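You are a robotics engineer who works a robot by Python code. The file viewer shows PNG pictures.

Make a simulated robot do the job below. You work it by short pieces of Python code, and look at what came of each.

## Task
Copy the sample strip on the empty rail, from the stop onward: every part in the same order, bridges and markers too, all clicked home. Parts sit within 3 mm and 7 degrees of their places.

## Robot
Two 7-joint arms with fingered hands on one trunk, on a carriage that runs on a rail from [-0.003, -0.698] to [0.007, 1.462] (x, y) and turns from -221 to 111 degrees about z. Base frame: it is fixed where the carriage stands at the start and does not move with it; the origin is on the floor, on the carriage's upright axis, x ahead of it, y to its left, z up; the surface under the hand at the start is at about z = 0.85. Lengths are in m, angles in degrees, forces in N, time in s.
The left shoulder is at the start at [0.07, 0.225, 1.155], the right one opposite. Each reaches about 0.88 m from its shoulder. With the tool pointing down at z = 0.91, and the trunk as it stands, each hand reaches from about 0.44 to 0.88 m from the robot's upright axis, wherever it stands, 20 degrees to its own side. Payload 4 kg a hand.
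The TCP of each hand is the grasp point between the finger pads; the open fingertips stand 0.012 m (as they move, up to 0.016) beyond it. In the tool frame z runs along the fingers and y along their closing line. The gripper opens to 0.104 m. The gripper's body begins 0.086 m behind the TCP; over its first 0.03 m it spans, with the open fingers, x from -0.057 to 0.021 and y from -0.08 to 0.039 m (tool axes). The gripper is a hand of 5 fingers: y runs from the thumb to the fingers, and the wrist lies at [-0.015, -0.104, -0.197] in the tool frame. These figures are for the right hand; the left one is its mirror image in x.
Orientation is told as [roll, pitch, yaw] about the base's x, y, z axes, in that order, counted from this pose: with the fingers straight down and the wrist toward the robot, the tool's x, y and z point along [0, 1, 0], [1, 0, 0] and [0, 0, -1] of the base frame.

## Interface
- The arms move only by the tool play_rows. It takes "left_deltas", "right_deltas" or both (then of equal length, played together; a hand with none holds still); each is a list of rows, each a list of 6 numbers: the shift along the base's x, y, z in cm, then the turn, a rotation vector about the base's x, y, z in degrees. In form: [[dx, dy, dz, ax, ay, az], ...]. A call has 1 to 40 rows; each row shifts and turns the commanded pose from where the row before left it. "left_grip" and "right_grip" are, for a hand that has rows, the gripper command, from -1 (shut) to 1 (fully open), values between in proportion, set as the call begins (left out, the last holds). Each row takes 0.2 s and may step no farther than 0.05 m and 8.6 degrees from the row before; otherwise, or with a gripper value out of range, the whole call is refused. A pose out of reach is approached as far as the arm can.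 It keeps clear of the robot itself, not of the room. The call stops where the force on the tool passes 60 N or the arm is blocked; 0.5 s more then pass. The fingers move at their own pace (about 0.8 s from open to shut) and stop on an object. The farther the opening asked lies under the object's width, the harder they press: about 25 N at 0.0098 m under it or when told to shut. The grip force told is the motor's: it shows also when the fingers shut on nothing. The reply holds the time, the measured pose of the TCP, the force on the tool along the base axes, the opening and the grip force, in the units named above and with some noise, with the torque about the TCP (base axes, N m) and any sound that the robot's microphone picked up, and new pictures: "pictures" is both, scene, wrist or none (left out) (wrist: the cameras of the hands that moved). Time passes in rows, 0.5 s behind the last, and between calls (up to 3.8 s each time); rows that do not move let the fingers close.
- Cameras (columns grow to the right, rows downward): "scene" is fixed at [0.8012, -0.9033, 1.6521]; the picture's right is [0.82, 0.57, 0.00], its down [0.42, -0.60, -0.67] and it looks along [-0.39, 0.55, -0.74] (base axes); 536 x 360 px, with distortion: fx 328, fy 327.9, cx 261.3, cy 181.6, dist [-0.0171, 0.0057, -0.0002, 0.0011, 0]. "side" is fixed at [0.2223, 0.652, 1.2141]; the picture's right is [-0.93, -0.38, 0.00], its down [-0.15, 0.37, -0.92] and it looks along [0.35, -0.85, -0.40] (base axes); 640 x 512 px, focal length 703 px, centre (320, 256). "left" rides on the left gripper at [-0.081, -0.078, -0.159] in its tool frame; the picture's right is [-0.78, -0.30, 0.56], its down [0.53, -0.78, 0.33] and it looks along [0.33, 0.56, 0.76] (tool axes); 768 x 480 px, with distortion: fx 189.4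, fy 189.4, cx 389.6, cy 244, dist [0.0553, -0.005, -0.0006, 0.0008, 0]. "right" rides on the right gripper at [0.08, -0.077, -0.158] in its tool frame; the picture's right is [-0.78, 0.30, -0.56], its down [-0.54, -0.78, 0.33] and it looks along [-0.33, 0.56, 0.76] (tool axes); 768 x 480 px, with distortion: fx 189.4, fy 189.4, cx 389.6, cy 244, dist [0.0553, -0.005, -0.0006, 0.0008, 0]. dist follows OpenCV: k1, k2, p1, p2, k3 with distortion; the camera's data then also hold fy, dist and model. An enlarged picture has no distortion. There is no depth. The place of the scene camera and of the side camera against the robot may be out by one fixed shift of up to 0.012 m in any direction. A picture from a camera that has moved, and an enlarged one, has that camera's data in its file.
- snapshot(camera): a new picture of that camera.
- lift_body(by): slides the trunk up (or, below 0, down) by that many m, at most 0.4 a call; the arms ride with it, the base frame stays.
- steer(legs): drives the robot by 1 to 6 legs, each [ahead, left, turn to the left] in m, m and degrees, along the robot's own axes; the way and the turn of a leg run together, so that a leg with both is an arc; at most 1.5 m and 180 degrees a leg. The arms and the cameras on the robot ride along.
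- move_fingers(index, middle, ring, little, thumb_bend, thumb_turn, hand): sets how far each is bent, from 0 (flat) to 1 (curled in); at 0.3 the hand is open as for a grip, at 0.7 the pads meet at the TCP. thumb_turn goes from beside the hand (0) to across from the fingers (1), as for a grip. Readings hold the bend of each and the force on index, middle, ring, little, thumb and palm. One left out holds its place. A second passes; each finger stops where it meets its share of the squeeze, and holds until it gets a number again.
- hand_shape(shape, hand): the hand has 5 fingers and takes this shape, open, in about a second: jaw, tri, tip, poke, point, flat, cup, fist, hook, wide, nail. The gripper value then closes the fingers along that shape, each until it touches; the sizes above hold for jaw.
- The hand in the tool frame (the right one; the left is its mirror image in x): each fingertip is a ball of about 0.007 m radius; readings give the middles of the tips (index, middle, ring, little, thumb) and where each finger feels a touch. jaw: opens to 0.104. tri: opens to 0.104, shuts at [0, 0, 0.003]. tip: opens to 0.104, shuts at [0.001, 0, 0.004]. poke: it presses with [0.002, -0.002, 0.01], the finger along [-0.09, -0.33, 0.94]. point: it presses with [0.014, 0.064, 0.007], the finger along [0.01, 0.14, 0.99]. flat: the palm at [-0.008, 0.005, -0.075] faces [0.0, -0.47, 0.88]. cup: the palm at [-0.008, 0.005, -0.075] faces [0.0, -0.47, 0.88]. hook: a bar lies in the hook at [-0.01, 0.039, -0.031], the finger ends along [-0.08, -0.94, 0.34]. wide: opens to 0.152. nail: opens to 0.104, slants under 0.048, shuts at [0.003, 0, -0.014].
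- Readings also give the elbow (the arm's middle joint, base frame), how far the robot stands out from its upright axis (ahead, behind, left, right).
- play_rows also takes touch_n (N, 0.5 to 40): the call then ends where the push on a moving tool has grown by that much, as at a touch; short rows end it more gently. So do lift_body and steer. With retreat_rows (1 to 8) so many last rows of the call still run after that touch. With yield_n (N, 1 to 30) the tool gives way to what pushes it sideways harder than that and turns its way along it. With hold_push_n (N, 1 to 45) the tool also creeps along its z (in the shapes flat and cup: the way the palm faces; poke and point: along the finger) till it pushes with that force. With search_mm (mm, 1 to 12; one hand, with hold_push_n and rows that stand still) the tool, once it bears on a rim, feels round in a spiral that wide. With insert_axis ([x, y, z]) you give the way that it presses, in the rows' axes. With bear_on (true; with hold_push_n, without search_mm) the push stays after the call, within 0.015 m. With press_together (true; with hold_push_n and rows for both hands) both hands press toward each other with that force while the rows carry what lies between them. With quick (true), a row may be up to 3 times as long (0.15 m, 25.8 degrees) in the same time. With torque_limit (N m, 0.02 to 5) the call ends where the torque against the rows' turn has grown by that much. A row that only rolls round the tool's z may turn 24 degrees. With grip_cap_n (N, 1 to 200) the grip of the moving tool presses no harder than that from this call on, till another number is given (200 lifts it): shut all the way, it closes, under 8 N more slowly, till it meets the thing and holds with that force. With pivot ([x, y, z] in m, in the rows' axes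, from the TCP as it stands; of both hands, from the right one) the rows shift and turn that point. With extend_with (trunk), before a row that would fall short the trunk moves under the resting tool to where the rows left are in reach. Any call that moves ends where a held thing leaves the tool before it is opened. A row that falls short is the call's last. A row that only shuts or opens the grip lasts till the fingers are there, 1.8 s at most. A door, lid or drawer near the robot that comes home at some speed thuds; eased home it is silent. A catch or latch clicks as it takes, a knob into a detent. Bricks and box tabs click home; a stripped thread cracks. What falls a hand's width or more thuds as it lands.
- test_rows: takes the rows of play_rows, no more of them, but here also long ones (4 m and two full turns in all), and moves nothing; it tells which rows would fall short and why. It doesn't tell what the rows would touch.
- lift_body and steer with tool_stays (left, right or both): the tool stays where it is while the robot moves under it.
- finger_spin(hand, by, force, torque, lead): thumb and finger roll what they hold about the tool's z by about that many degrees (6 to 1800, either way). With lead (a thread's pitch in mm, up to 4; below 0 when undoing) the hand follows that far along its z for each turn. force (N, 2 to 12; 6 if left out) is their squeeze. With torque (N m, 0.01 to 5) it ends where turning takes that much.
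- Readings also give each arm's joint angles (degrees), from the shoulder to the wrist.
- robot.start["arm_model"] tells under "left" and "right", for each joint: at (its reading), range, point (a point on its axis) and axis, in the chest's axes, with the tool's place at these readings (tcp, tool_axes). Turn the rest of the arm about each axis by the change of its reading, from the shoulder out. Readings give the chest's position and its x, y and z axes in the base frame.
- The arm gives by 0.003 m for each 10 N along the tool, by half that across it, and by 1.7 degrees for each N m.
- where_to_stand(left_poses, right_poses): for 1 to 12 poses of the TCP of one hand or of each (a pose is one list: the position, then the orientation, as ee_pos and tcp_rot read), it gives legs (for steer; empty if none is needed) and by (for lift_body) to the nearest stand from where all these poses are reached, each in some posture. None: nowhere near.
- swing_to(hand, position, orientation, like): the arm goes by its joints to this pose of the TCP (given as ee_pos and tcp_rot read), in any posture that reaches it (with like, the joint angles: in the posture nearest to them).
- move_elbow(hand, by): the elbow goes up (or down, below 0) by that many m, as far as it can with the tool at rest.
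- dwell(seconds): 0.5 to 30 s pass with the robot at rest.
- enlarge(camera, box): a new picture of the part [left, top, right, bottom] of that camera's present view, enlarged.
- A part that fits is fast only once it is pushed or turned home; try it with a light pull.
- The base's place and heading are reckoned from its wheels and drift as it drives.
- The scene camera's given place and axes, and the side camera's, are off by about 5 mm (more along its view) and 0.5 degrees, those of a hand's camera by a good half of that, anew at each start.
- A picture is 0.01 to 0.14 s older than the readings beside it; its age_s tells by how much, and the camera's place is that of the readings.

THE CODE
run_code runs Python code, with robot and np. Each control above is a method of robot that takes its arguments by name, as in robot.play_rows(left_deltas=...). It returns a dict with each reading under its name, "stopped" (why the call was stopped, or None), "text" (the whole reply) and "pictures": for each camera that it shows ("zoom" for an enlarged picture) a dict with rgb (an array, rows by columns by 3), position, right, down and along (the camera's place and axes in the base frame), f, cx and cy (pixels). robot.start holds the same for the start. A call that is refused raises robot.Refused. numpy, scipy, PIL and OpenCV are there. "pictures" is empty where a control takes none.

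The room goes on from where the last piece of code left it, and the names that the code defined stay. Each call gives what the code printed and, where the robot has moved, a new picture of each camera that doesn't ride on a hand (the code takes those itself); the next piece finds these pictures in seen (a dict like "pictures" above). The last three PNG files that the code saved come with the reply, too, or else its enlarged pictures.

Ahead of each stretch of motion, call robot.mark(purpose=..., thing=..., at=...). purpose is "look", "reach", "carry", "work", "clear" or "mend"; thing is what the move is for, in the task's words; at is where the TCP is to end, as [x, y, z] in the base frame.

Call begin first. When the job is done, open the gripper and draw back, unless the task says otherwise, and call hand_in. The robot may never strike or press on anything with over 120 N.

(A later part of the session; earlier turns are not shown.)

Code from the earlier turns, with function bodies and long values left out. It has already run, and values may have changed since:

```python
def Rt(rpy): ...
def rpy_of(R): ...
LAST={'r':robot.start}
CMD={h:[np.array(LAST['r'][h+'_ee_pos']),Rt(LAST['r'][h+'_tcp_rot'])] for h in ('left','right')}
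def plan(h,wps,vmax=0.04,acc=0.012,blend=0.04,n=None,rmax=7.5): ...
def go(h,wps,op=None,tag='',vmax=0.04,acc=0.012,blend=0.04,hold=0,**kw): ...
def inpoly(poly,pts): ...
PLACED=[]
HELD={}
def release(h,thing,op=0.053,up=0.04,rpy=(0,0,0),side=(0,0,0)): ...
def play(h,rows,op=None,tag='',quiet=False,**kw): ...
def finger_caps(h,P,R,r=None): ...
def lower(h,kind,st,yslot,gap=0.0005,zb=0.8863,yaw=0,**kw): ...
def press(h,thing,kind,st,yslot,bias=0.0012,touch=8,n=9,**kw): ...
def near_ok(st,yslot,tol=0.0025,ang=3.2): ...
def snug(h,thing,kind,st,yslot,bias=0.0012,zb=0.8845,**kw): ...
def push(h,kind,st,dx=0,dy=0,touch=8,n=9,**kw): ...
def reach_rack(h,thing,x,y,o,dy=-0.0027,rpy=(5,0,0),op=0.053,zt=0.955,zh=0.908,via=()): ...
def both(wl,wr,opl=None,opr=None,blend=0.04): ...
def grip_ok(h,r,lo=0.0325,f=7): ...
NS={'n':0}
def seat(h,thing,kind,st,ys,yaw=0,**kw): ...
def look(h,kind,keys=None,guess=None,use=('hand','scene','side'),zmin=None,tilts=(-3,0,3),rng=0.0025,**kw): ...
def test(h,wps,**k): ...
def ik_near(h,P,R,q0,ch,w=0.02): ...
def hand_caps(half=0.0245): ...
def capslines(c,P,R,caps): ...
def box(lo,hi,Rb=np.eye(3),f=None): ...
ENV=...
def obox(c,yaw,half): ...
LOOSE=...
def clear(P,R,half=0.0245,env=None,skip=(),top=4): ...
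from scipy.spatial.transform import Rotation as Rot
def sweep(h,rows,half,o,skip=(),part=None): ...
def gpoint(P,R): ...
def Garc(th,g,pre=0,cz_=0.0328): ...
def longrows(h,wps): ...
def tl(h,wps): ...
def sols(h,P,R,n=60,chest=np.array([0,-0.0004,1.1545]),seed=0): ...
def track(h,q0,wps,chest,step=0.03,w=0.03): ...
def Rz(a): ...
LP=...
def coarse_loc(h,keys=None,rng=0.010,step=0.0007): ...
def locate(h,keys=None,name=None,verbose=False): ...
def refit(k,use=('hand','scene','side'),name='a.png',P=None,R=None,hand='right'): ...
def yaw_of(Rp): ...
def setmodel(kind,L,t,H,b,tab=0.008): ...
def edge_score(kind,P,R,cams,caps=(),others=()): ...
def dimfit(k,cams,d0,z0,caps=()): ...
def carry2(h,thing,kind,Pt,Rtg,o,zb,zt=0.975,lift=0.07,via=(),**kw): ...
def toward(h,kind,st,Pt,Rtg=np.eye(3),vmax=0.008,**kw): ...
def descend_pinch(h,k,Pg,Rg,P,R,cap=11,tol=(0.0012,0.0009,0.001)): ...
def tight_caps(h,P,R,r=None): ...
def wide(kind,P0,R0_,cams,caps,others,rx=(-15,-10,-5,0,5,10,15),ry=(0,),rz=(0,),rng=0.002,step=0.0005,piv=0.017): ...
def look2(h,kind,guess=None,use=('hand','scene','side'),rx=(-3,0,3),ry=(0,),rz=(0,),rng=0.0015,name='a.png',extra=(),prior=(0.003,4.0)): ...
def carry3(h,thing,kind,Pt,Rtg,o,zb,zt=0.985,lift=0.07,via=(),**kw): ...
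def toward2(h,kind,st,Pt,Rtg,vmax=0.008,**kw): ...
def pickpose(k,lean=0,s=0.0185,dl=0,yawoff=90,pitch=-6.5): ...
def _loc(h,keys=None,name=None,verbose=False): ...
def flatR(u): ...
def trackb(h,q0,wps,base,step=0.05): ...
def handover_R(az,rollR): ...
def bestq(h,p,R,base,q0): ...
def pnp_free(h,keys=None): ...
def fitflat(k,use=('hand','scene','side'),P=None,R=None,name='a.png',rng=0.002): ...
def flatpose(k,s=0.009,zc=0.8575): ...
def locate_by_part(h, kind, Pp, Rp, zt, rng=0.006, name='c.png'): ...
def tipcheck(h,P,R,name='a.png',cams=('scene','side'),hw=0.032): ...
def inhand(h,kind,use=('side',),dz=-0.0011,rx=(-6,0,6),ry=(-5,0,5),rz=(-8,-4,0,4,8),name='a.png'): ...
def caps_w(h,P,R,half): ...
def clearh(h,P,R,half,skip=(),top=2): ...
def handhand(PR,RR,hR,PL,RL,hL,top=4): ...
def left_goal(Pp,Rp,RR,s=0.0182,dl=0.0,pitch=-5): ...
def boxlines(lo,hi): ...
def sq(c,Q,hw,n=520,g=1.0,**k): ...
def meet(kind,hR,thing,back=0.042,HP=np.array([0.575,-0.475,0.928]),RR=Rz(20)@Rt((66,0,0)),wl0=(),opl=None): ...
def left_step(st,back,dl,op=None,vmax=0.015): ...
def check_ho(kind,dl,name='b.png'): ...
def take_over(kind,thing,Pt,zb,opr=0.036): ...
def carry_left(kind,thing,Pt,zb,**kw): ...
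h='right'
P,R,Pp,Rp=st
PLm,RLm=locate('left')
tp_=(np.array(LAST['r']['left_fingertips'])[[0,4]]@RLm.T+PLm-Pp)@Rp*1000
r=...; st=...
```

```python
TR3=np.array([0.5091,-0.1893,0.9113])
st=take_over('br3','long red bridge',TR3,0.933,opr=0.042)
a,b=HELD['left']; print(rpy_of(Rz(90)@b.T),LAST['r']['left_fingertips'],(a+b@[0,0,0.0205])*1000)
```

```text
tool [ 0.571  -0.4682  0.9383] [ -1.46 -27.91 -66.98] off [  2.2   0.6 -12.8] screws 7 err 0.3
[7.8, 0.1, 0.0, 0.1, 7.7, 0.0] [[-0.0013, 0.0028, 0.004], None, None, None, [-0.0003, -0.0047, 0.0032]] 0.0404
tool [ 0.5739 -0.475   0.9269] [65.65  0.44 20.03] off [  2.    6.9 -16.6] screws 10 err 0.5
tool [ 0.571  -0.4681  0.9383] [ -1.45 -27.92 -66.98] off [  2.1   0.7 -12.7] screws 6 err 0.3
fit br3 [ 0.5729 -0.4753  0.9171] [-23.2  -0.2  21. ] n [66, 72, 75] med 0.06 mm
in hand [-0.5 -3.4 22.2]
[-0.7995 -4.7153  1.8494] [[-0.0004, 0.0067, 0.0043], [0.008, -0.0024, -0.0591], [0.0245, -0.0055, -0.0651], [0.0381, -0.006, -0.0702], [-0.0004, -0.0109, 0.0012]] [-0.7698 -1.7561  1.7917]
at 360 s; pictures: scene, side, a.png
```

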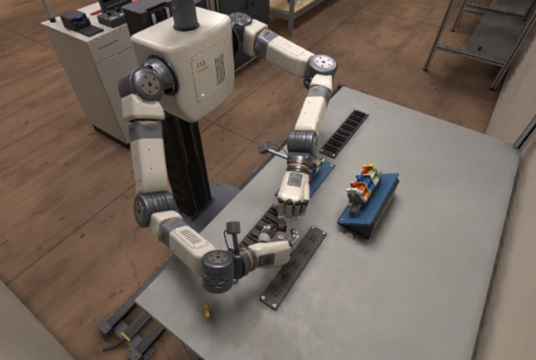

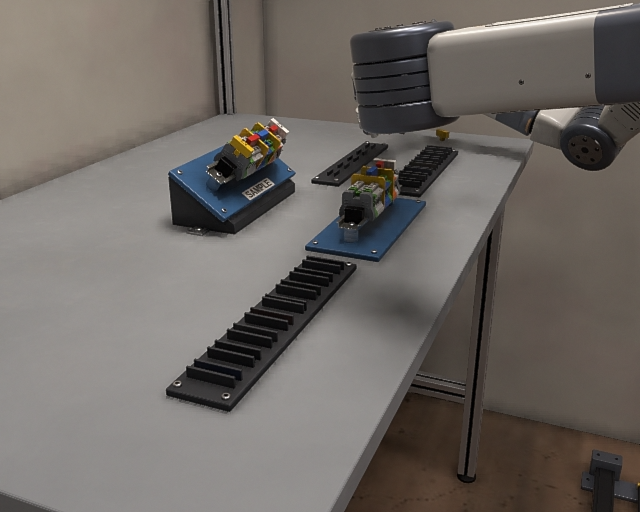

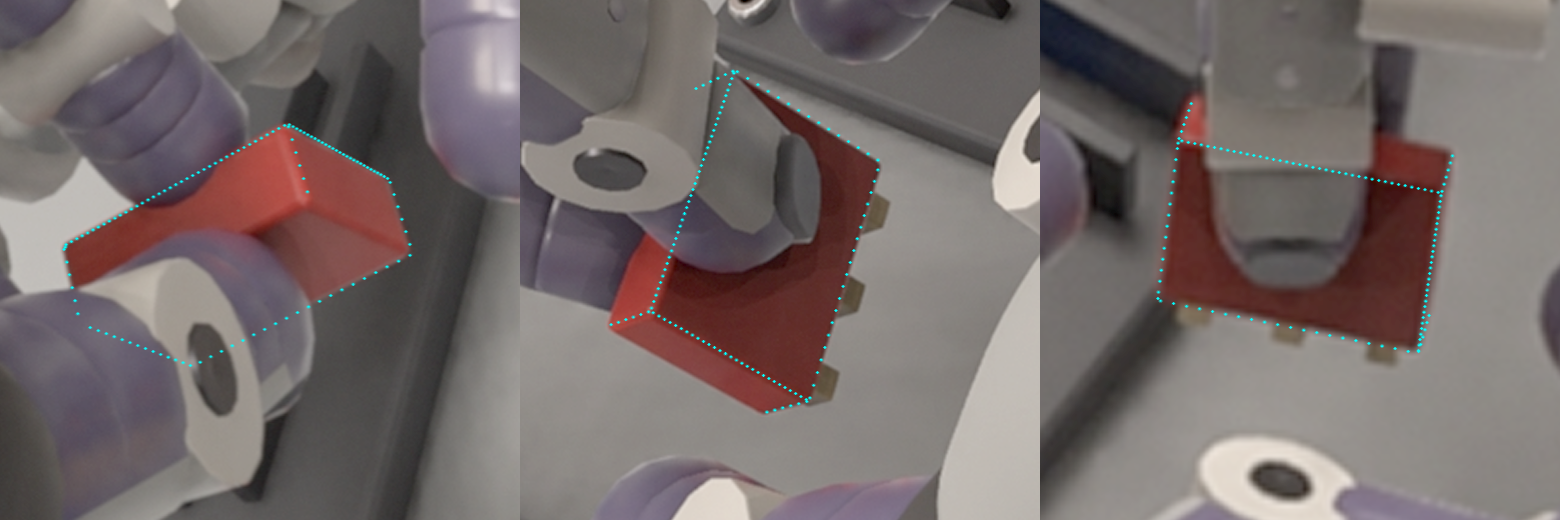

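```python
LP.pop('red3',None); h='left'
st=carry_left('br3','long red bridge',TR3,0.9345,use=('hand','scene','side'),rx=(-4,0,4),ry=(-4,0,4),rz=(-5,0,5))
```

```text
tool [ 0.5739 -0.475   0.9269] [65.65  0.44 20.04] off [  2.    6.9 -16.6] screws 10 err 0.6
15 every row is in reach
left fingertips at the last pose, as n [(16.8, 71.1), (30.9, 85.7), (53.3, 101.3), (67.3, 105.0), (85.2, 97.7), (106.4, 82.6), (129.6, 68.6), (154.0, 54.4), (178.4, 48.7), (203.4, 47.9), (229.1, 49.5), (252.9, 49.2), (267.0, 39.9), (268.6, 24.9), (269.1, 20.3)]
t 363.1 stopped None | ee_pos=[0.5092, -0.1897, 0.954] tcp_rot=[-0.5, -4.7, 2.0] ft_force=[0.4, 1.3, -1.4] torque=[0.01, 0.01, -0.02] opening=0.0056 gripper_force=9.0 finger forces=[7.8, 0.0, 0.0, 0.0, 7.7, 0.0] joint angles=[80.8, 24.9, -82.8, 118.1, 42.2, -97.6, 89.0]
   > left joints allow a turn about the tool's z of: [240.0, -90.0]
   cmd [ 0.5097 -0.1895  0.9679] [-0.8 -4.7  1.8]
[[-0.0004, 0.0067, 0.0043], [0.008, -0.0024, -0.0591], [0.0245, -0.0055, -0.0651], [0.0381, -0.006, -0.0702], [-0.0004, -0.0109, 0.0012]] [[-0.0003, 0.0021, 0.0044], None, None, None, [-0.0007, -0.0044, 0.0033]]
tool [ 0.5102 -0.1878  0.953 ] [-0.45 -4.67  1.94] off [  0.5   1.6 -14.9] screws 11 err 0.4
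fit br3 [ 0.5085 -0.1884  0.9306] [ 0.4 -0.9 89.7] n [57, 68, 73] med 0.04 mm
in hand [-0.4 -3.5 22.2]
at 363 s; pictures: scene, side, a.png
```

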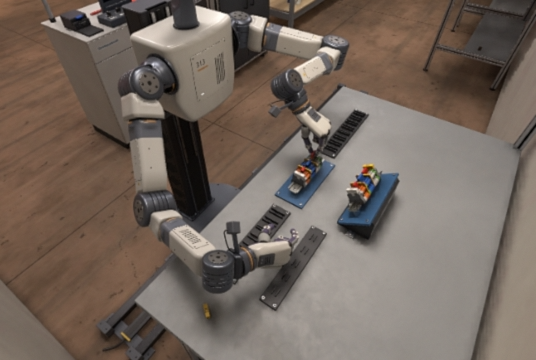

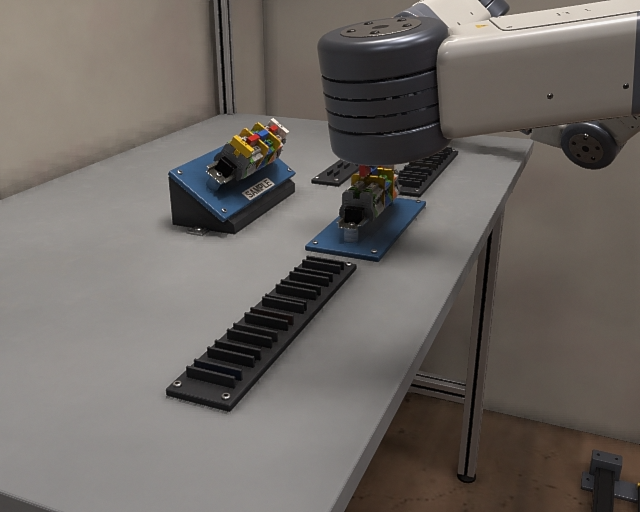

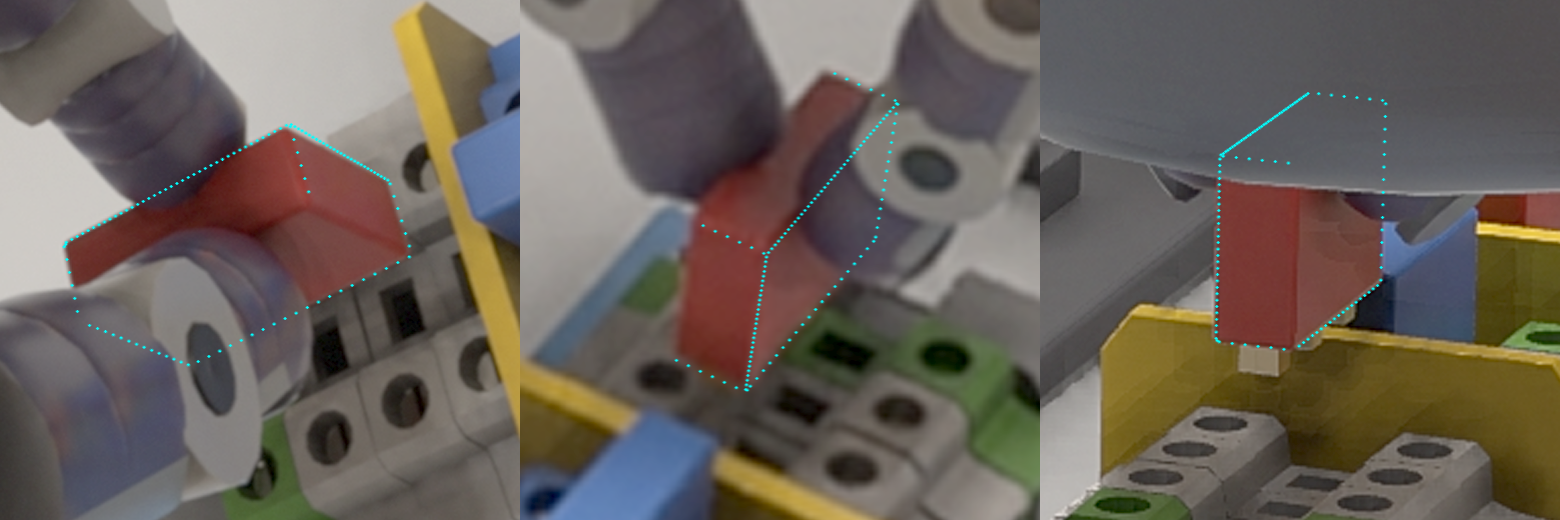

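```python
U3=('hand','scene','side')
robot.mark(purpose='work',thing='long red bridge',at=[0.5105,-0.1885,0.9335])
st=toward2(h,'br3',st,[0.5090,-0.1886,0.9175],Rz(90),use=U3,rx=(-2,0,2),rng=0.001)
```

```text
hand to [-1.7 -5.1  2.2]
F [0.1, 0.1, 0.2] None False [80.6, 25.7, -84.4, 118.5, 41.3, -95.5, 90.4]
tool [ 0.5101 -0.1875  0.9407] [-1.53 -4.81  2.05] off [  0.1   1.8 -14.1] screws 11 err 0.5
fit br3 [ 0.5088 -0.1879  0.9188] [-0.8 -0.6 89.7] n [38, 55, 59] med 0.07 mm
in hand [ 0.2 -3.1 21.7]
at 364 s; pictures: scene, side, a.png
```

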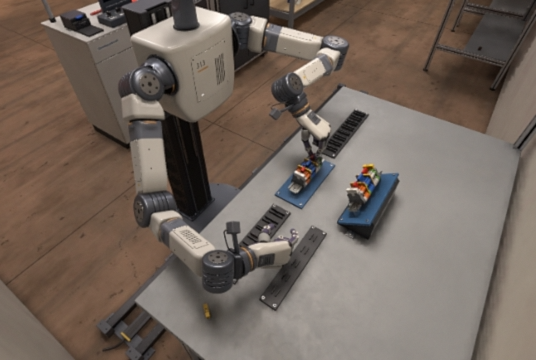

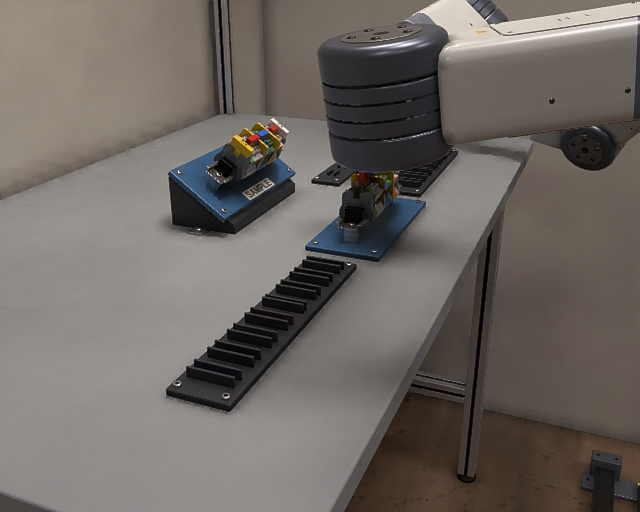

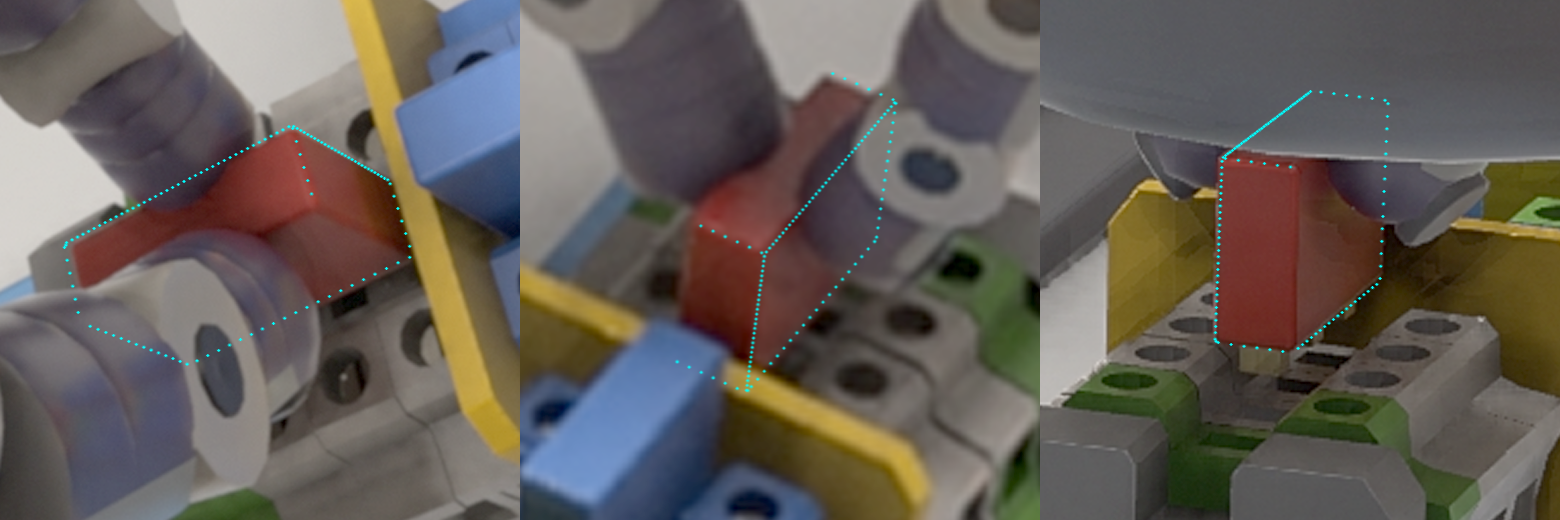

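```python
r=play(h,[[0.03,-0.10,-0.12,0,0,0],[0,-0.015,-0.2,0,0,0]],touch_n=4)
st=look2(h,'br3',use=U3,rx=(-2,0,2),rng=0.001)
```

```text
t 365.0 stopped None | ee_pos=[0.5098, -0.1912, 0.94] tcp_rot=[-1.5, -4.9, 2.1] ft_force=[-0.7, 0.4, -0.6] torque=[0.01, -0.03, -0.01] opening=0.0056 gripper_force=8.6 finger forces=[7.7, 0.1, 0.0, 0.1, 7.7, 0.0] joint angles=[80.3, 25.5, -84.6, 118.2, 40.8, -95.3, 90.5]
   > left joints allow a turn about the tool's z of: [240.0, -80.0]
   cmd [ 0.5104 -0.1904  0.9516] [-1.7 -5.1  2.2]
tool [ 0.5108 -0.189   0.9377] [-1.52 -4.8   2.06] off [  0.4   1.4 -13.9] screws 11 err 0.3
fit br3 [ 0.5092 -0.1895  0.9152] [ 0.2 -0.4 90. ] n [34, 43, 84] med 0.06 mm
in hand [ 0.2 -3.5 22.2]
at 365 s; pictures: scene, side, a.png
```

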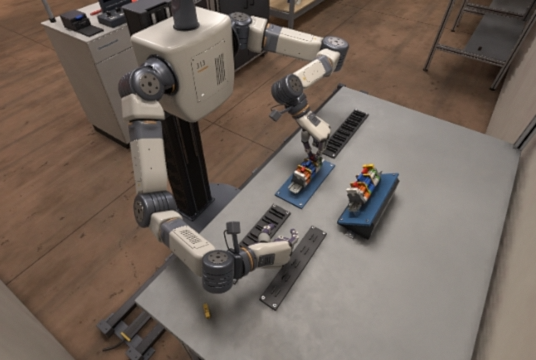

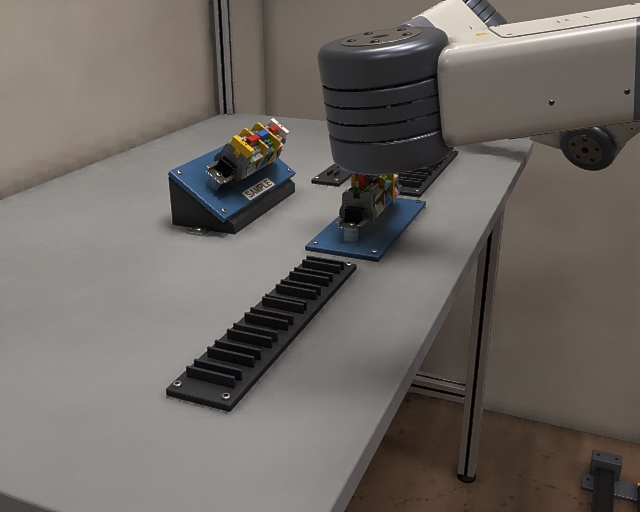

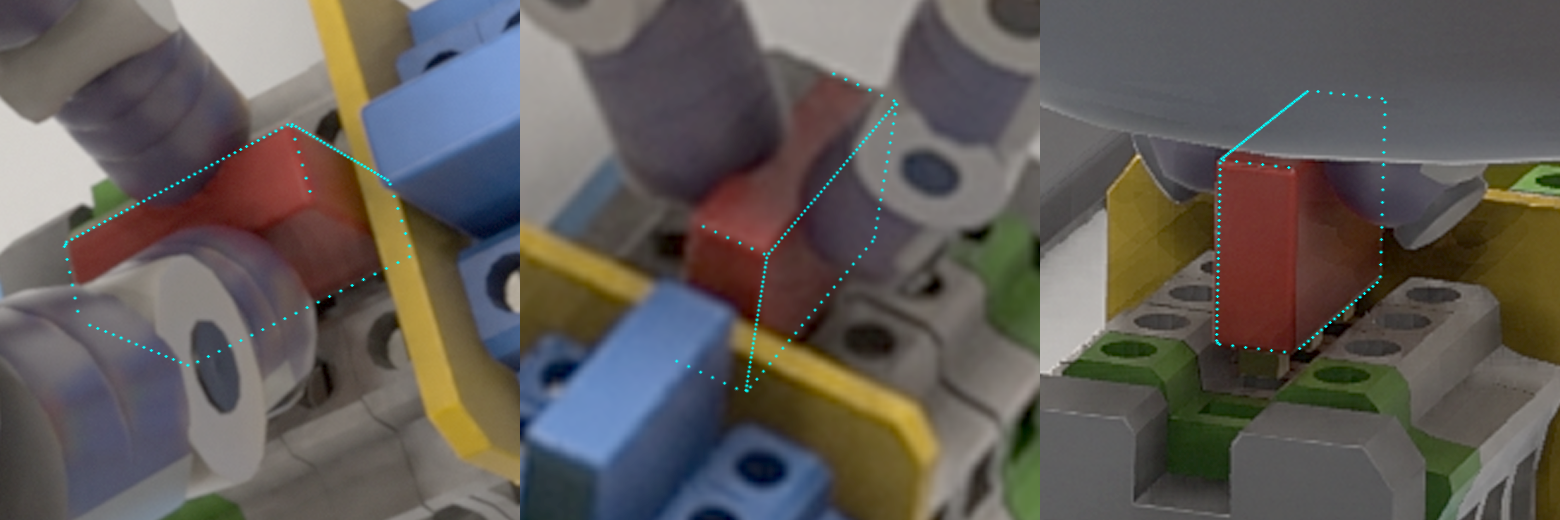

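```python
r=play(h,[[-0.01,0.02,-0.10,0,0,0]]+[[0,0,-0.14,0,0,0]]*9,touch_n=8); print(r.get('left_touch'))
st=look2(h,'br3',use=U3,rx=(-2,0,2),rng=0.0015)
```

```text
t 367.2 stopped stopped in row 9 (left hand): the force on the tool changed by as much as was asked; the commanded pose now lies on the row's line, as far along as the tool got | ee_pos=[0.5106, -0.191, 0.9356] tcp_rot=[-1.7, -5.2, 2.1] ft_force=[0.3, 0.1, 3.1] torque=[-0.01, 0.01, 0.03] opening=0.0061 gripper_force=8.7 finger forces=[8.3, 0.1, 0.0, 0.1, 8.0, 0.1] joint angles=[79.7, 25.5, -84.9, 118.4, 39.7, -95.1, 90.8]
   > left joints allow a turn about the tool's z of: [250.0, -80.0]
   > heard: snap
   > stopped in row 9 (left hand): the force on the tool changed by as much as was asked; the commanded pose now lies on the row's line, as far along as the tool got
   cmd [ 0.5103 -0.1902  0.9472] [-1.7 -5.1  2.2]
[[-0.0007, 0.003, 0.004], None, None, None, [-0.0003, -0.0047, 0.0029]]
tool [ 0.5103 -0.1889  0.9339] [-1.67 -5.21  2.08] off [  0.1   1.3 -13.3] screws 11 err 0.4
fit br3 [ 0.5092 -0.1897  0.9119] [-1.2  0.1 89. ] n [27, 49, 43] med 0.05 mm
in hand [-0.  -3.1 21.8]
at 367 s; pictures: scene, side, a.png
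```

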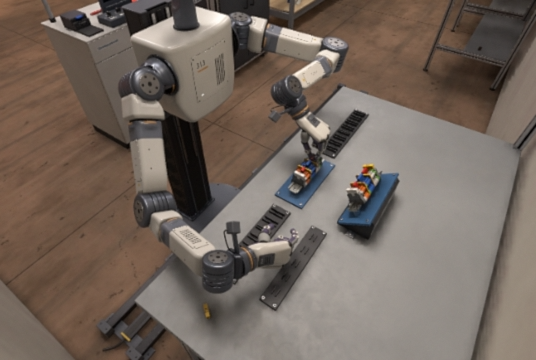

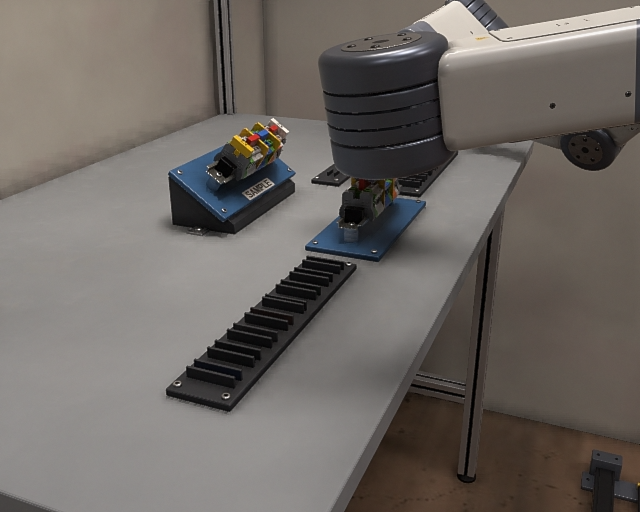

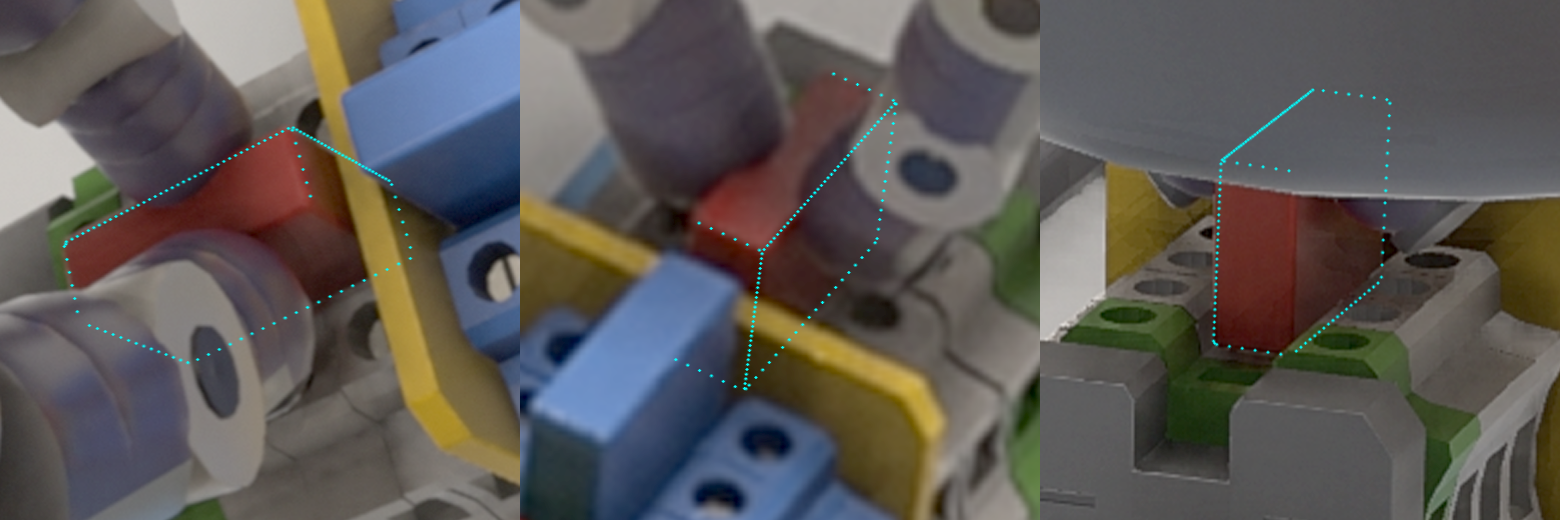

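```python
PLACED.append(('br3',st[2],st[3])); ENV['bred3']=obox([0.5091,-0.1895,0.923],0,[0.0038,0.0122,0.009])
r=release('left','long red bridge',op=0.030,up=0.03,rpy=(0,-4,0)); print(r['stopped'])
h='right'; P,R=locate(h)
Rg=Rt((0,0,yaw_of(LP['X1'][2]))); TIPE=np.array([0.0003,-0.0006,0.0035]); Pg=LP['X1'][1]+[0,0,0.016]-Rg@TIPE
oR=np.array([0.002,0.006,-0.014])
wl=[(CMD['left'][0]+[0.0,0.03,0.10],None),(np.array([0.58,0.0,1.29]),(0,0,0))]
wr=[(np.array([0.56,-0.58,0.965])-oR,Rt((30,0,-5))),(Pg+[0,0.005,0.075]-oR,Rg),(Pg+[0,0,0.028]-oR,None)]
n=max(len(plan('left',wl,blend=0.03)),len(plan('right',wr,blend=0.03))); rr_=plan('right',wr,n=n,blend=0.03); a2,b2=CMD['right']; m=[]
for y in rr_:
    a2=a2+y[:3]/100; b2=Rot.from_rotvec(y[3:],degrees=True).as_matrix()@b2; m.append(clearh('right',a2+oR,b2,0.028,top=1)[0])
print(m)
if min(m)[0]>12:
    robot.mark(purpose='reach',thing='marker X1',at=Pg.round(4).tolist())
    r=both(wl,wr,blend=0.03)
    P,R=locate(h,verbose=True); print(R.T@(P-Pg)*1000,r['right_fingertips'],r['right_opening'])
    Pp,Rp=refit('X1',P=P,R=R,use=('hand','scene','side') if NS['n'] else ('scene','side'),name='b.png'); tipcheck(h,P,R)
```

```text
None
tool [ 0.574  -0.475   0.9272] [65.55  0.51 20.07] off [  2.2   6.9 -16.3] screws 10 err 0.4
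[(45.1, 'l1', 'trayribs'), (51.8, 'l1', 'trayribs'), (62.7, 'ttip', 'ribsR'), (68.4, 'ttip', 'ribsR'), (74.0, 'ttip', 'ribsR'), (79.4, 'ttip', 'ribsR'), (83.1, 'ttip', 'ribsR'), (84.7, 'ttip', 'ribsR'), (82.4, 'ttip', 'ribsR'), (80.5, 'ttip', 'ribsR'), (84.5, 'ttip', 'ribsR'), (74.6, 'itip', 'X1'), (62.3, 'itip', 'X1'), (43.0, 'itip', 'X1'), (25.4, 'itip', 'X1'), (19.2, 'itip', 'X1')]
t 372.7 stopped None | ee_pos=[0.5795, -0.0003, 1.2756] tcp_rot=[0.2, -0.2, 0.1] ft_force=[0.9, -0.1, 0.3] torque=[-0.02, -0.03, 0.0] opening=0.0288 gripper_force=0.0 finger forces=[0.1, 0.1, 0.0, 0.0, 0.0, 0.0] joint angles=[112.0, 37.3, -64.1, 83.8, 75.7, -104.9, 41.8]
   > left joints allow a turn about the tool's z of: [100.0, -90.0]
   > right joints allow a turn about the tool's z of: [50.0, -140.0]
R [0.5308, -0.7395, 0.8955] [16.3, 60.6, -2.3, 100.8, 37.1, -83.3, 44.1]
['S3'] [0.]
FEW SCREWS ['S3']
coarse shift [-0.2  4.   0.5] score 3.4 of 4
['R2', 'R3', 'S2', 'S3'] [0.2 0.5 0.4 0.1]
tool [ 0.533  -0.7361  0.8945] [ -0.43   0.07 -36.16] off [  3.7   6.5 -16.3] screws 4 err 0.5
[  1.2102   1.0656 -25.7261] [[0.0004, 0.0279, 0.0037], [-0.0081, -0.0043, -0.0472], [-0.0245, -0.0072, -0.0561], [-0.0356, -0.0082, -0.0609], [-0.0004, -0.0288, 0.0028]] 0.0404
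fit marker [ 0.5308 -0.7362  0.8494] [ -1.8  -0.3 -35.1] n [85, 0, 171] med 0.04 mm
at 373 s; pictures: scene, side, b.png, a.png
```

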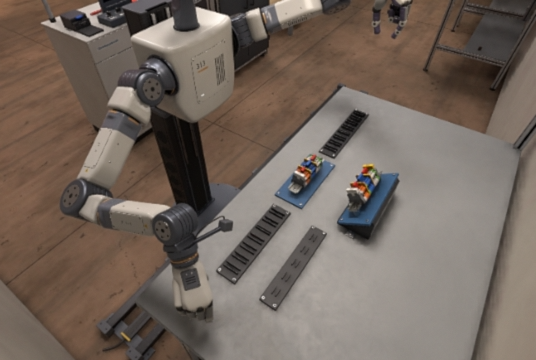

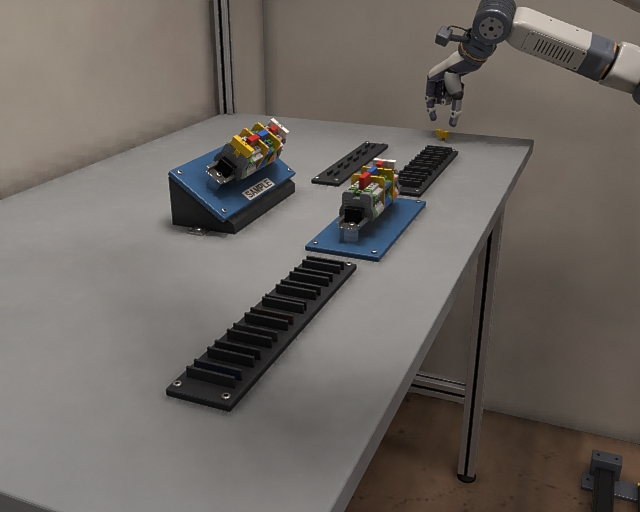

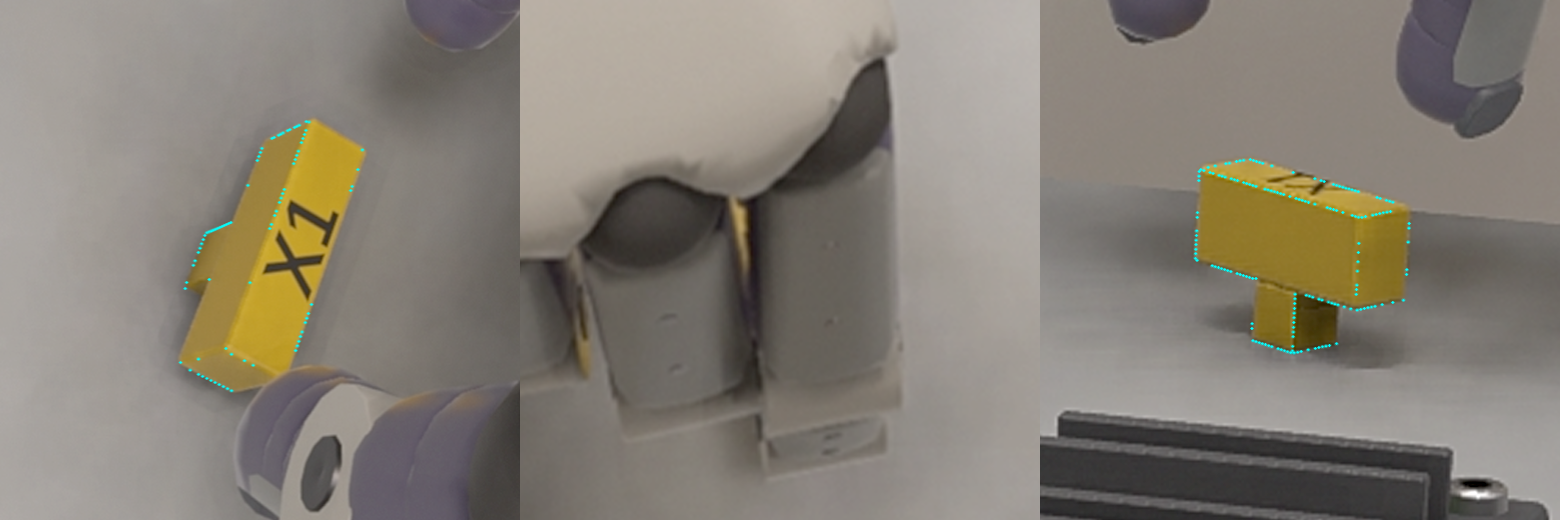

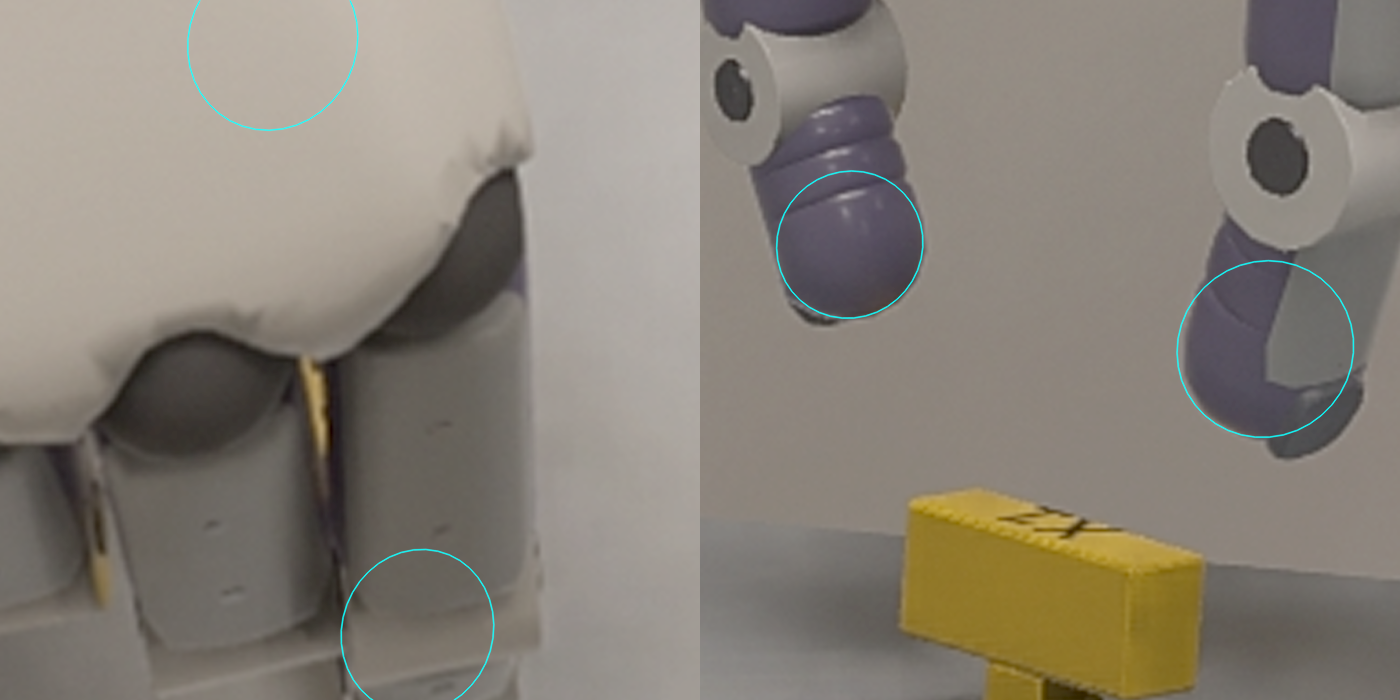

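```python
LP['X1']=('marker',np.array([0.5309,-0.7361,0.8493]),Rz(-35.5))
Rg=Rt((0,0,-35.5)); Pg=LP['X1'][1]+[0,0,0.016]-Rg@TIPE
g=CMD[h][0]+Pg-P; dR=Rg@R.T
r=go(h,[(np.r_[g[:2],0.3*g[2]+0.7*CMD[h][0][2]],dR@CMD[h][1]),(g,None)],vmax=0.010,acc=0.005,blend=0.008)
NS['min']=2; P,R=locate(h,verbose=True); NS['min']=3
print('err',R.T@(P-Pg)*1000); tipcheck(h,P,R,cams=('right','side'),hw=0.04)
Pp,Rp=refit('X1',P=P,R=R,use=('hand','side'),name='b.png')
t=np.array(r['right_fingertips']); print('tips in part',((t[[0,4]]@R.T+P-Pp)@Rp*1000).round(1).tolist())
```

```text
t 374.2 stopped None | ee_pos=[0.5284, -0.7383, 0.8702] tcp_rot=[0.0, -0.1, -35.6] ft_force=[-0.5, -0.3, 0.2] torque=[0.01, 0.03, -0.02] opening=0.0404 gripper_force=0.1 finger forces=[0.1, 0.0, 0.0, 0.1, 0.0, 0.0] joint angles=[12.5, 59.6, -1.5, 100.3, 35.8, -79.4, 44.3]
   > right joints allow a turn about the tool's z of: [60.0, -150.0]
   cmd [ 0.5275 -0.7432  0.8851] [  0.4  -0.1 -35.1]
['R2', 'S2', 'S3'] [0.1 0.3 0.3]
tool [ 0.5309 -0.7367  0.8685] [  0.09  -0.33 -35.64] off [  3.4   6.5 -16.6] screws 3 err 0.3
err [-0.1396 -0.2382  0.3322]
fit marker [ 0.5307 -0.736   0.8495] [ -2.1  -0.1 -35.3] n [119, 167] med 0.03 mm
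tips in part [[28.6, -0.7, 15.4], [-28.1, -1.3, 16.0]]
at 374 s; pictures: scene, side, a.png, b.png
```

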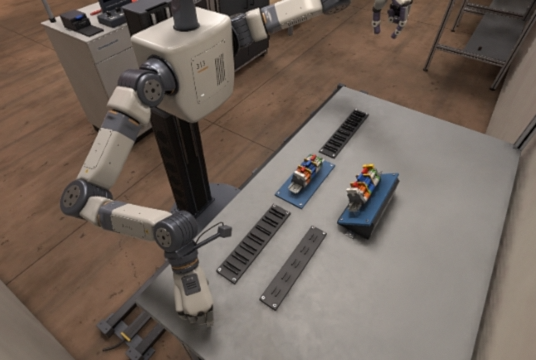

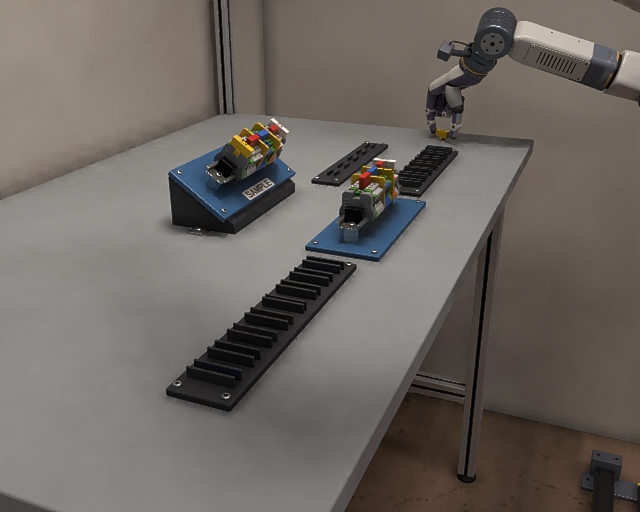

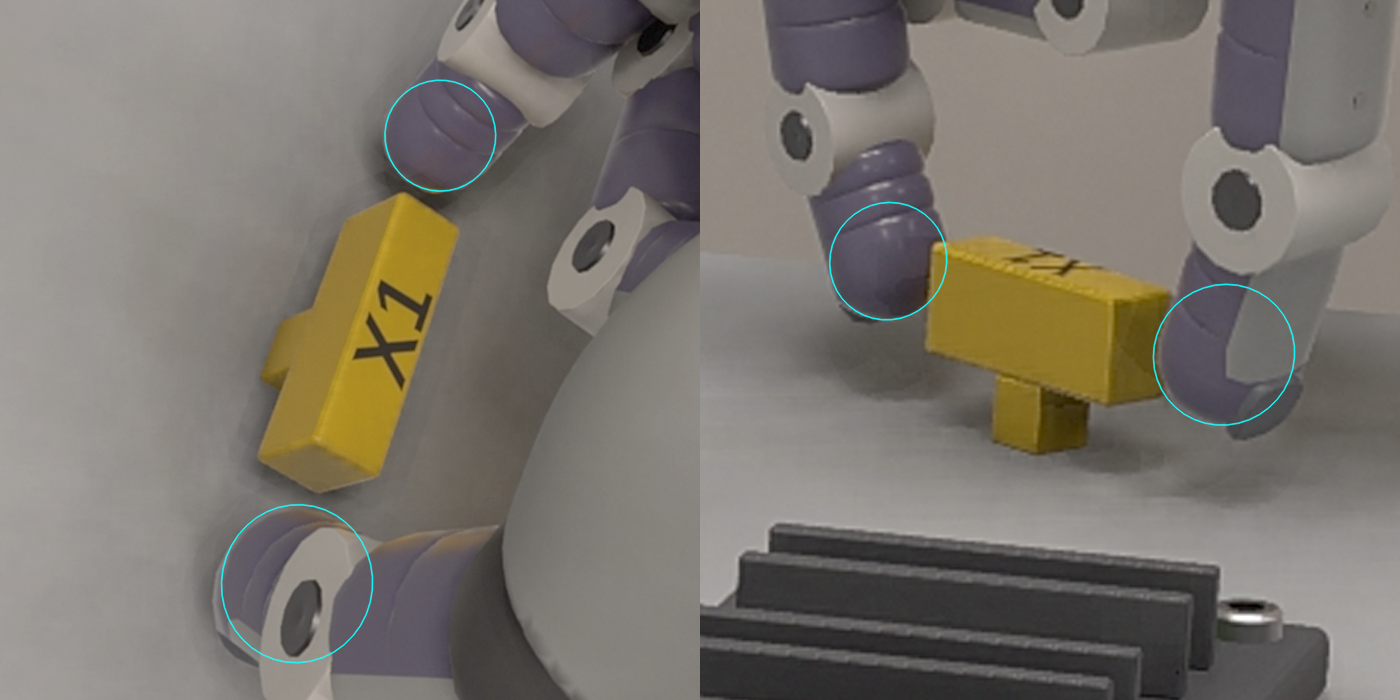

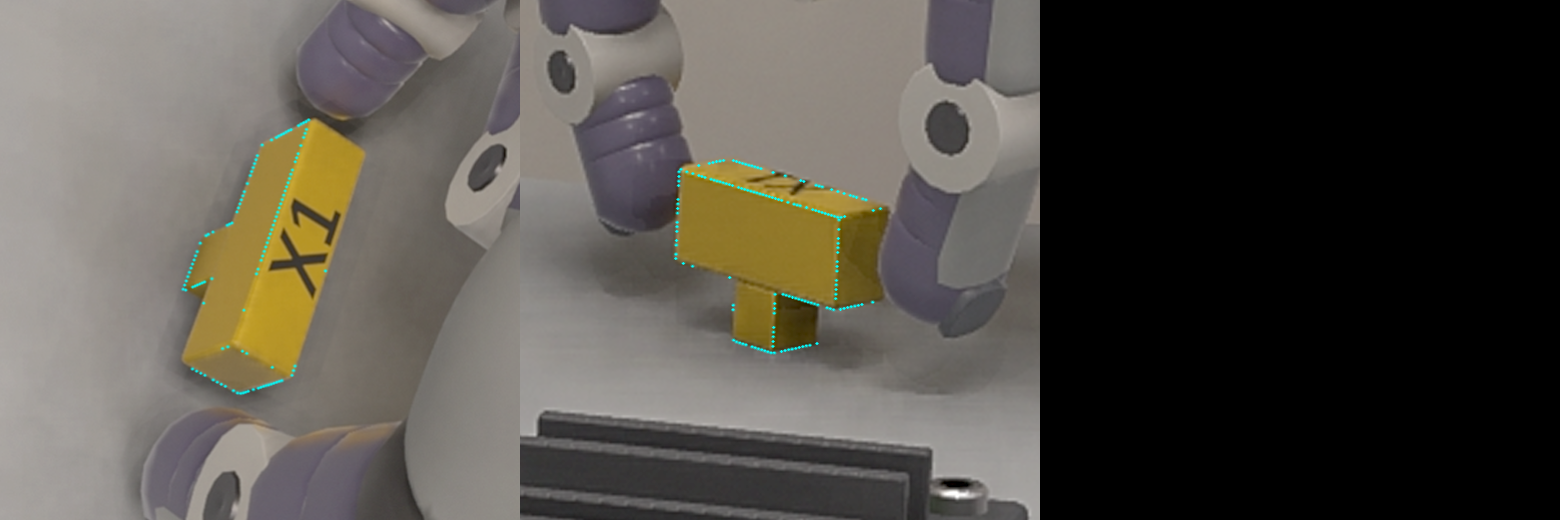

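```python
import inspect
print(h,P,rpy_of(R),LP['X1'])
print(LAST['r']['text'])
```

```text
right [ 0.5309 -0.7367  0.8685] [  0.0868  -0.3315 -35.6441] ('marker', array([ 0.5307, -0.736 ,  0.8495]), array([[ 0.8156,  0.5782,  0.0194],
       [-0.5785,  0.815 ,  0.0314],
       [ 0.0024, -0.0368,  0.9993]]))
time: 374.2
left_ee_pos: [0.5793, -0.0005, 1.2756]
left_tcp_rot: [-0.2, 0.1, 0.1]
left_ft_force: [-0.3, 0.1, 0.3]
left_torque: [0.02, -0.01, 0.0]
left_opening: 0.0288
left_gripper_force: 0.1
left_shape: tip
left_bend: [0.57, 0.93, 0.95, 0.96, 0.59, 1.0]
left_finger forces: [0.0, 0.1, 0.1, 0.1, 0.1, 0.0]
left_fingertips: [[-0.0006, 0.0228, 0.0038], [0.0094, -0.0037, -0.0472], [0.0249, -0.0074, -0.0555], [0.0356, -0.0085, -0.0621], [0.0006, -0.023, 0.0034]]
left_joint angles: [112.0, 37.2, -64.0, 83.5, 76.0, -105.0, 41.8]
left_elbow: [0.3269, 0.2083, 1.2647]
right_ee_pos: [0.5284, -0.7383, 0.8702]
right_tcp_rot: [0.0, -0.1, -35.6]
right_ft_force: [-0.5, -0.3, 0.2]
right_torque: [0.01, 0.03, -0.02]
right_opening: 0.0404
right_gripper_force: 0.1
right_shape: tip
right_bend: [0.53, 0.93, 0.95, 0.96, 0.55, 1.0]
right_finger forces: [0.1, 0.0, 0.0, 0.1, 0.0, 0.0]
right_fingertips: [[0.0004, 0.0279, 0.0037], [-0.0081, -0.0043, -0.0472], [-0.0245, -0.0072, -0.0561], [-0.0356, -0.0082, -0.0609], [-0.0004, -0.0288, 0.0028]]
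right_joint angles: [12.5, 59.6, -1.5, 100.3, 35.8, -79.4, 44.3]
right_elbow: [0.1253, -0.7274, 0.9869]
right joints allow a turn about the tool's z of: [60.0, -150.0]
trunk travel left (down, up): [-0.647, 0.293]
robot x, y, heading: [-0.0002, -0.208, 0.3]
stands out: [0.627, 0.228, 1.892, 0.71]
chest position: [-0.0003, -0.2084, 1.1509]
chest axes: [[1.0, 0.0, 0.0], [0.0, 1.0, 0.0], [0.0, 0.0, 1.0]]
at 374 s; pictures: none, as the robot has not moved
```

```python
r=play(h,np.zeros((1,6)),op=0,grip_cap_n=11)
HELD[h]=(R.T@(LP['X1'][1]-P),R.T@LP['X1'][2])
print(grip_ok(h,r,lo=0.021,f=7), HELD[h][0]*1000)
a,b=HELD[h]; Pt=np.array([0.5091,-0.1624,0.9092]); Rg=np.eye(3)@b.T; o=np.array([0.002,0.006,-0.015])
hov=np.r_[Pt[:2],0.93]-Rg@a
rows=plan(h,[(CMD[h][0]+[0,0,0.07],None),(np.r_[hov[:2],0.985]-o,Rg),(hov-o,None)],blend=0.03)
print(len(rows),hov,rpy_of(Rg))
print(robot.test_rows(right_deltas=np.r_[rows,[[0,0,-2.2,0,0,0]]].tolist())['text'])
```

```text
t 375.6 stopped None | ee_pos=[0.5285, -0.7382, 0.8702] tcp_rot=[0.0, -0.1, -35.6] ft_force=[-0.2, -0.5, 0.5] torque=[0.02, -0.02, -0.03] opening=0.0261 gripper_force=11.2 finger forces=[10.3, 0.0, 0.0, 0.1, 10.3, 0.0] joint angles=[12.5, 59.6, -1.5, 100.2, 35.9, -79.4, 44.3]
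   > right joints allow a turn about the tool's z of: [60.0, -150.0]
   cmd [ 0.5275 -0.7432  0.8851] [  0.4  -0.1 -35.1]
grip ok 0.0261 [10.3, 0.0, 0.0, 0.1, 10.3, 0.0] [[0.0001, 0.0154, 0.0043], None, None, None, [-0.0001, -0.0154, 0.0029]]
True [ 0.3822 -0.7126 18.9792]
20 [ 0.5097 -0.1635  0.949 ] [ 2.1978 -0.185  -0.3027]
every row is in reach
right fingertips at the last pose, as now bent (base frame): [[0.53, -0.165, 0.924], [0.506, -0.175, 0.979], [0.502, -0.192, 0.987], [0.501, -0.203, 0.992], [0.489, -0.165, 0.924]]
at 376 s; pictures: scene, side
```

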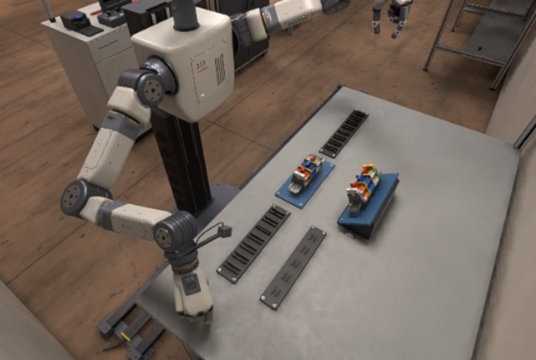

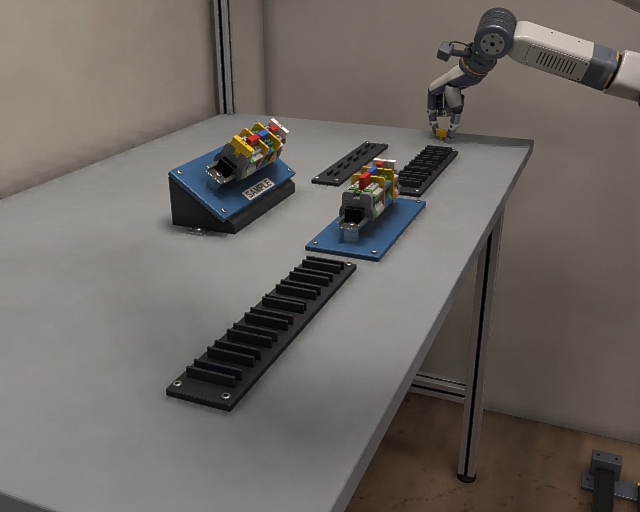

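```python
LOOSE.pop('X1',None); LPX1=LP.pop('X1')
HELD[h]=(R.T@(LPX1[1]-P),R.T@Rz(-35.5)) if False else HELD[h]
a,b=HELD[h]
# it stood flat on the table: take its tilt as zero
try:
    b0=R.T@Rz(-35.4); HELD[h]=(a,b0)
except Exception as e: print(e)
print(rpy_of(np.eye(3)@HELD[h][1].T))
st=carry3(h,'marker X1','marker',np.array([0.5091,-0.1624,0.9092]),np.eye(3),np.array([0.002,0.006,-0.015]),0.932,zt=0.985,lift=0.07)
print(st)
```

```text
[ 0.0868 -0.3315 -0.2441]
hand there [ 0.5097 -0.1628  0.951 ] [ 0.1 -0.3 -0.2]
t 380.1 stopped None | ee_pos=[0.5093, -0.1643, 0.9525] tcp_rot=[-0.4, -0.3, -0.6] ft_force=[0.0, -0.8, -0.7] torque=[-0.03, 0.0, 0.03] opening=0.0268 gripper_force=11.1 finger forces=[10.9, 0.1, 0.1, 0.1, 11.0, 0.1] joint angles=[77.4, 13.1, -78.4, 107.7, 42.5, -101.5, 84.8]
   > right joints allow a turn about the tool's z of: [100.0, -230.0]
   cmd [ 0.5077 -0.1688  0.966 ] [ 0.1 -0.3 -0.2]
[[0.0007, 0.0205, 0.004], [-0.0081, -0.0012, -0.0574], [-0.0251, -0.0037, -0.0663], [-0.0365, -0.0058, -0.0712], [-0.0017, -0.0207, 0.0026]] [[-0.0006, 0.016, 0.0049], None, None, None, [-0.0019, -0.0163, 0.0031]]
tool [ 0.51   -0.1629  0.9514] [-0.38 -0.47 -0.58] off [  2.3   5.9 -14.5] screws 8 err 0.2
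fit marker [ 0.5095 -0.1624  0.9331] [-0.2 -0.2  2.8] n [120, 81, 148] med 0.07 mm
in hand [ 0.6 -0.7 18.3]
(array([ 0.51  , -0.1629,  0.9514]), array([[ 0.0101,  1.    ,  0.0082],
       [ 1.    , -0.01  , -0.0066],
       [-0.0066,  0.0082, -0.9999]]), array([ 0.5095, -0.1624,  0.9331]), array([[ 0.9989, -0.0484, -0.0044],
       [ 0.0483,  0.9988,  0.0037],
       [ 0.0041, -0.0041,  1.    ]]))
at 380 s; pictures: scene, side, a.png
```

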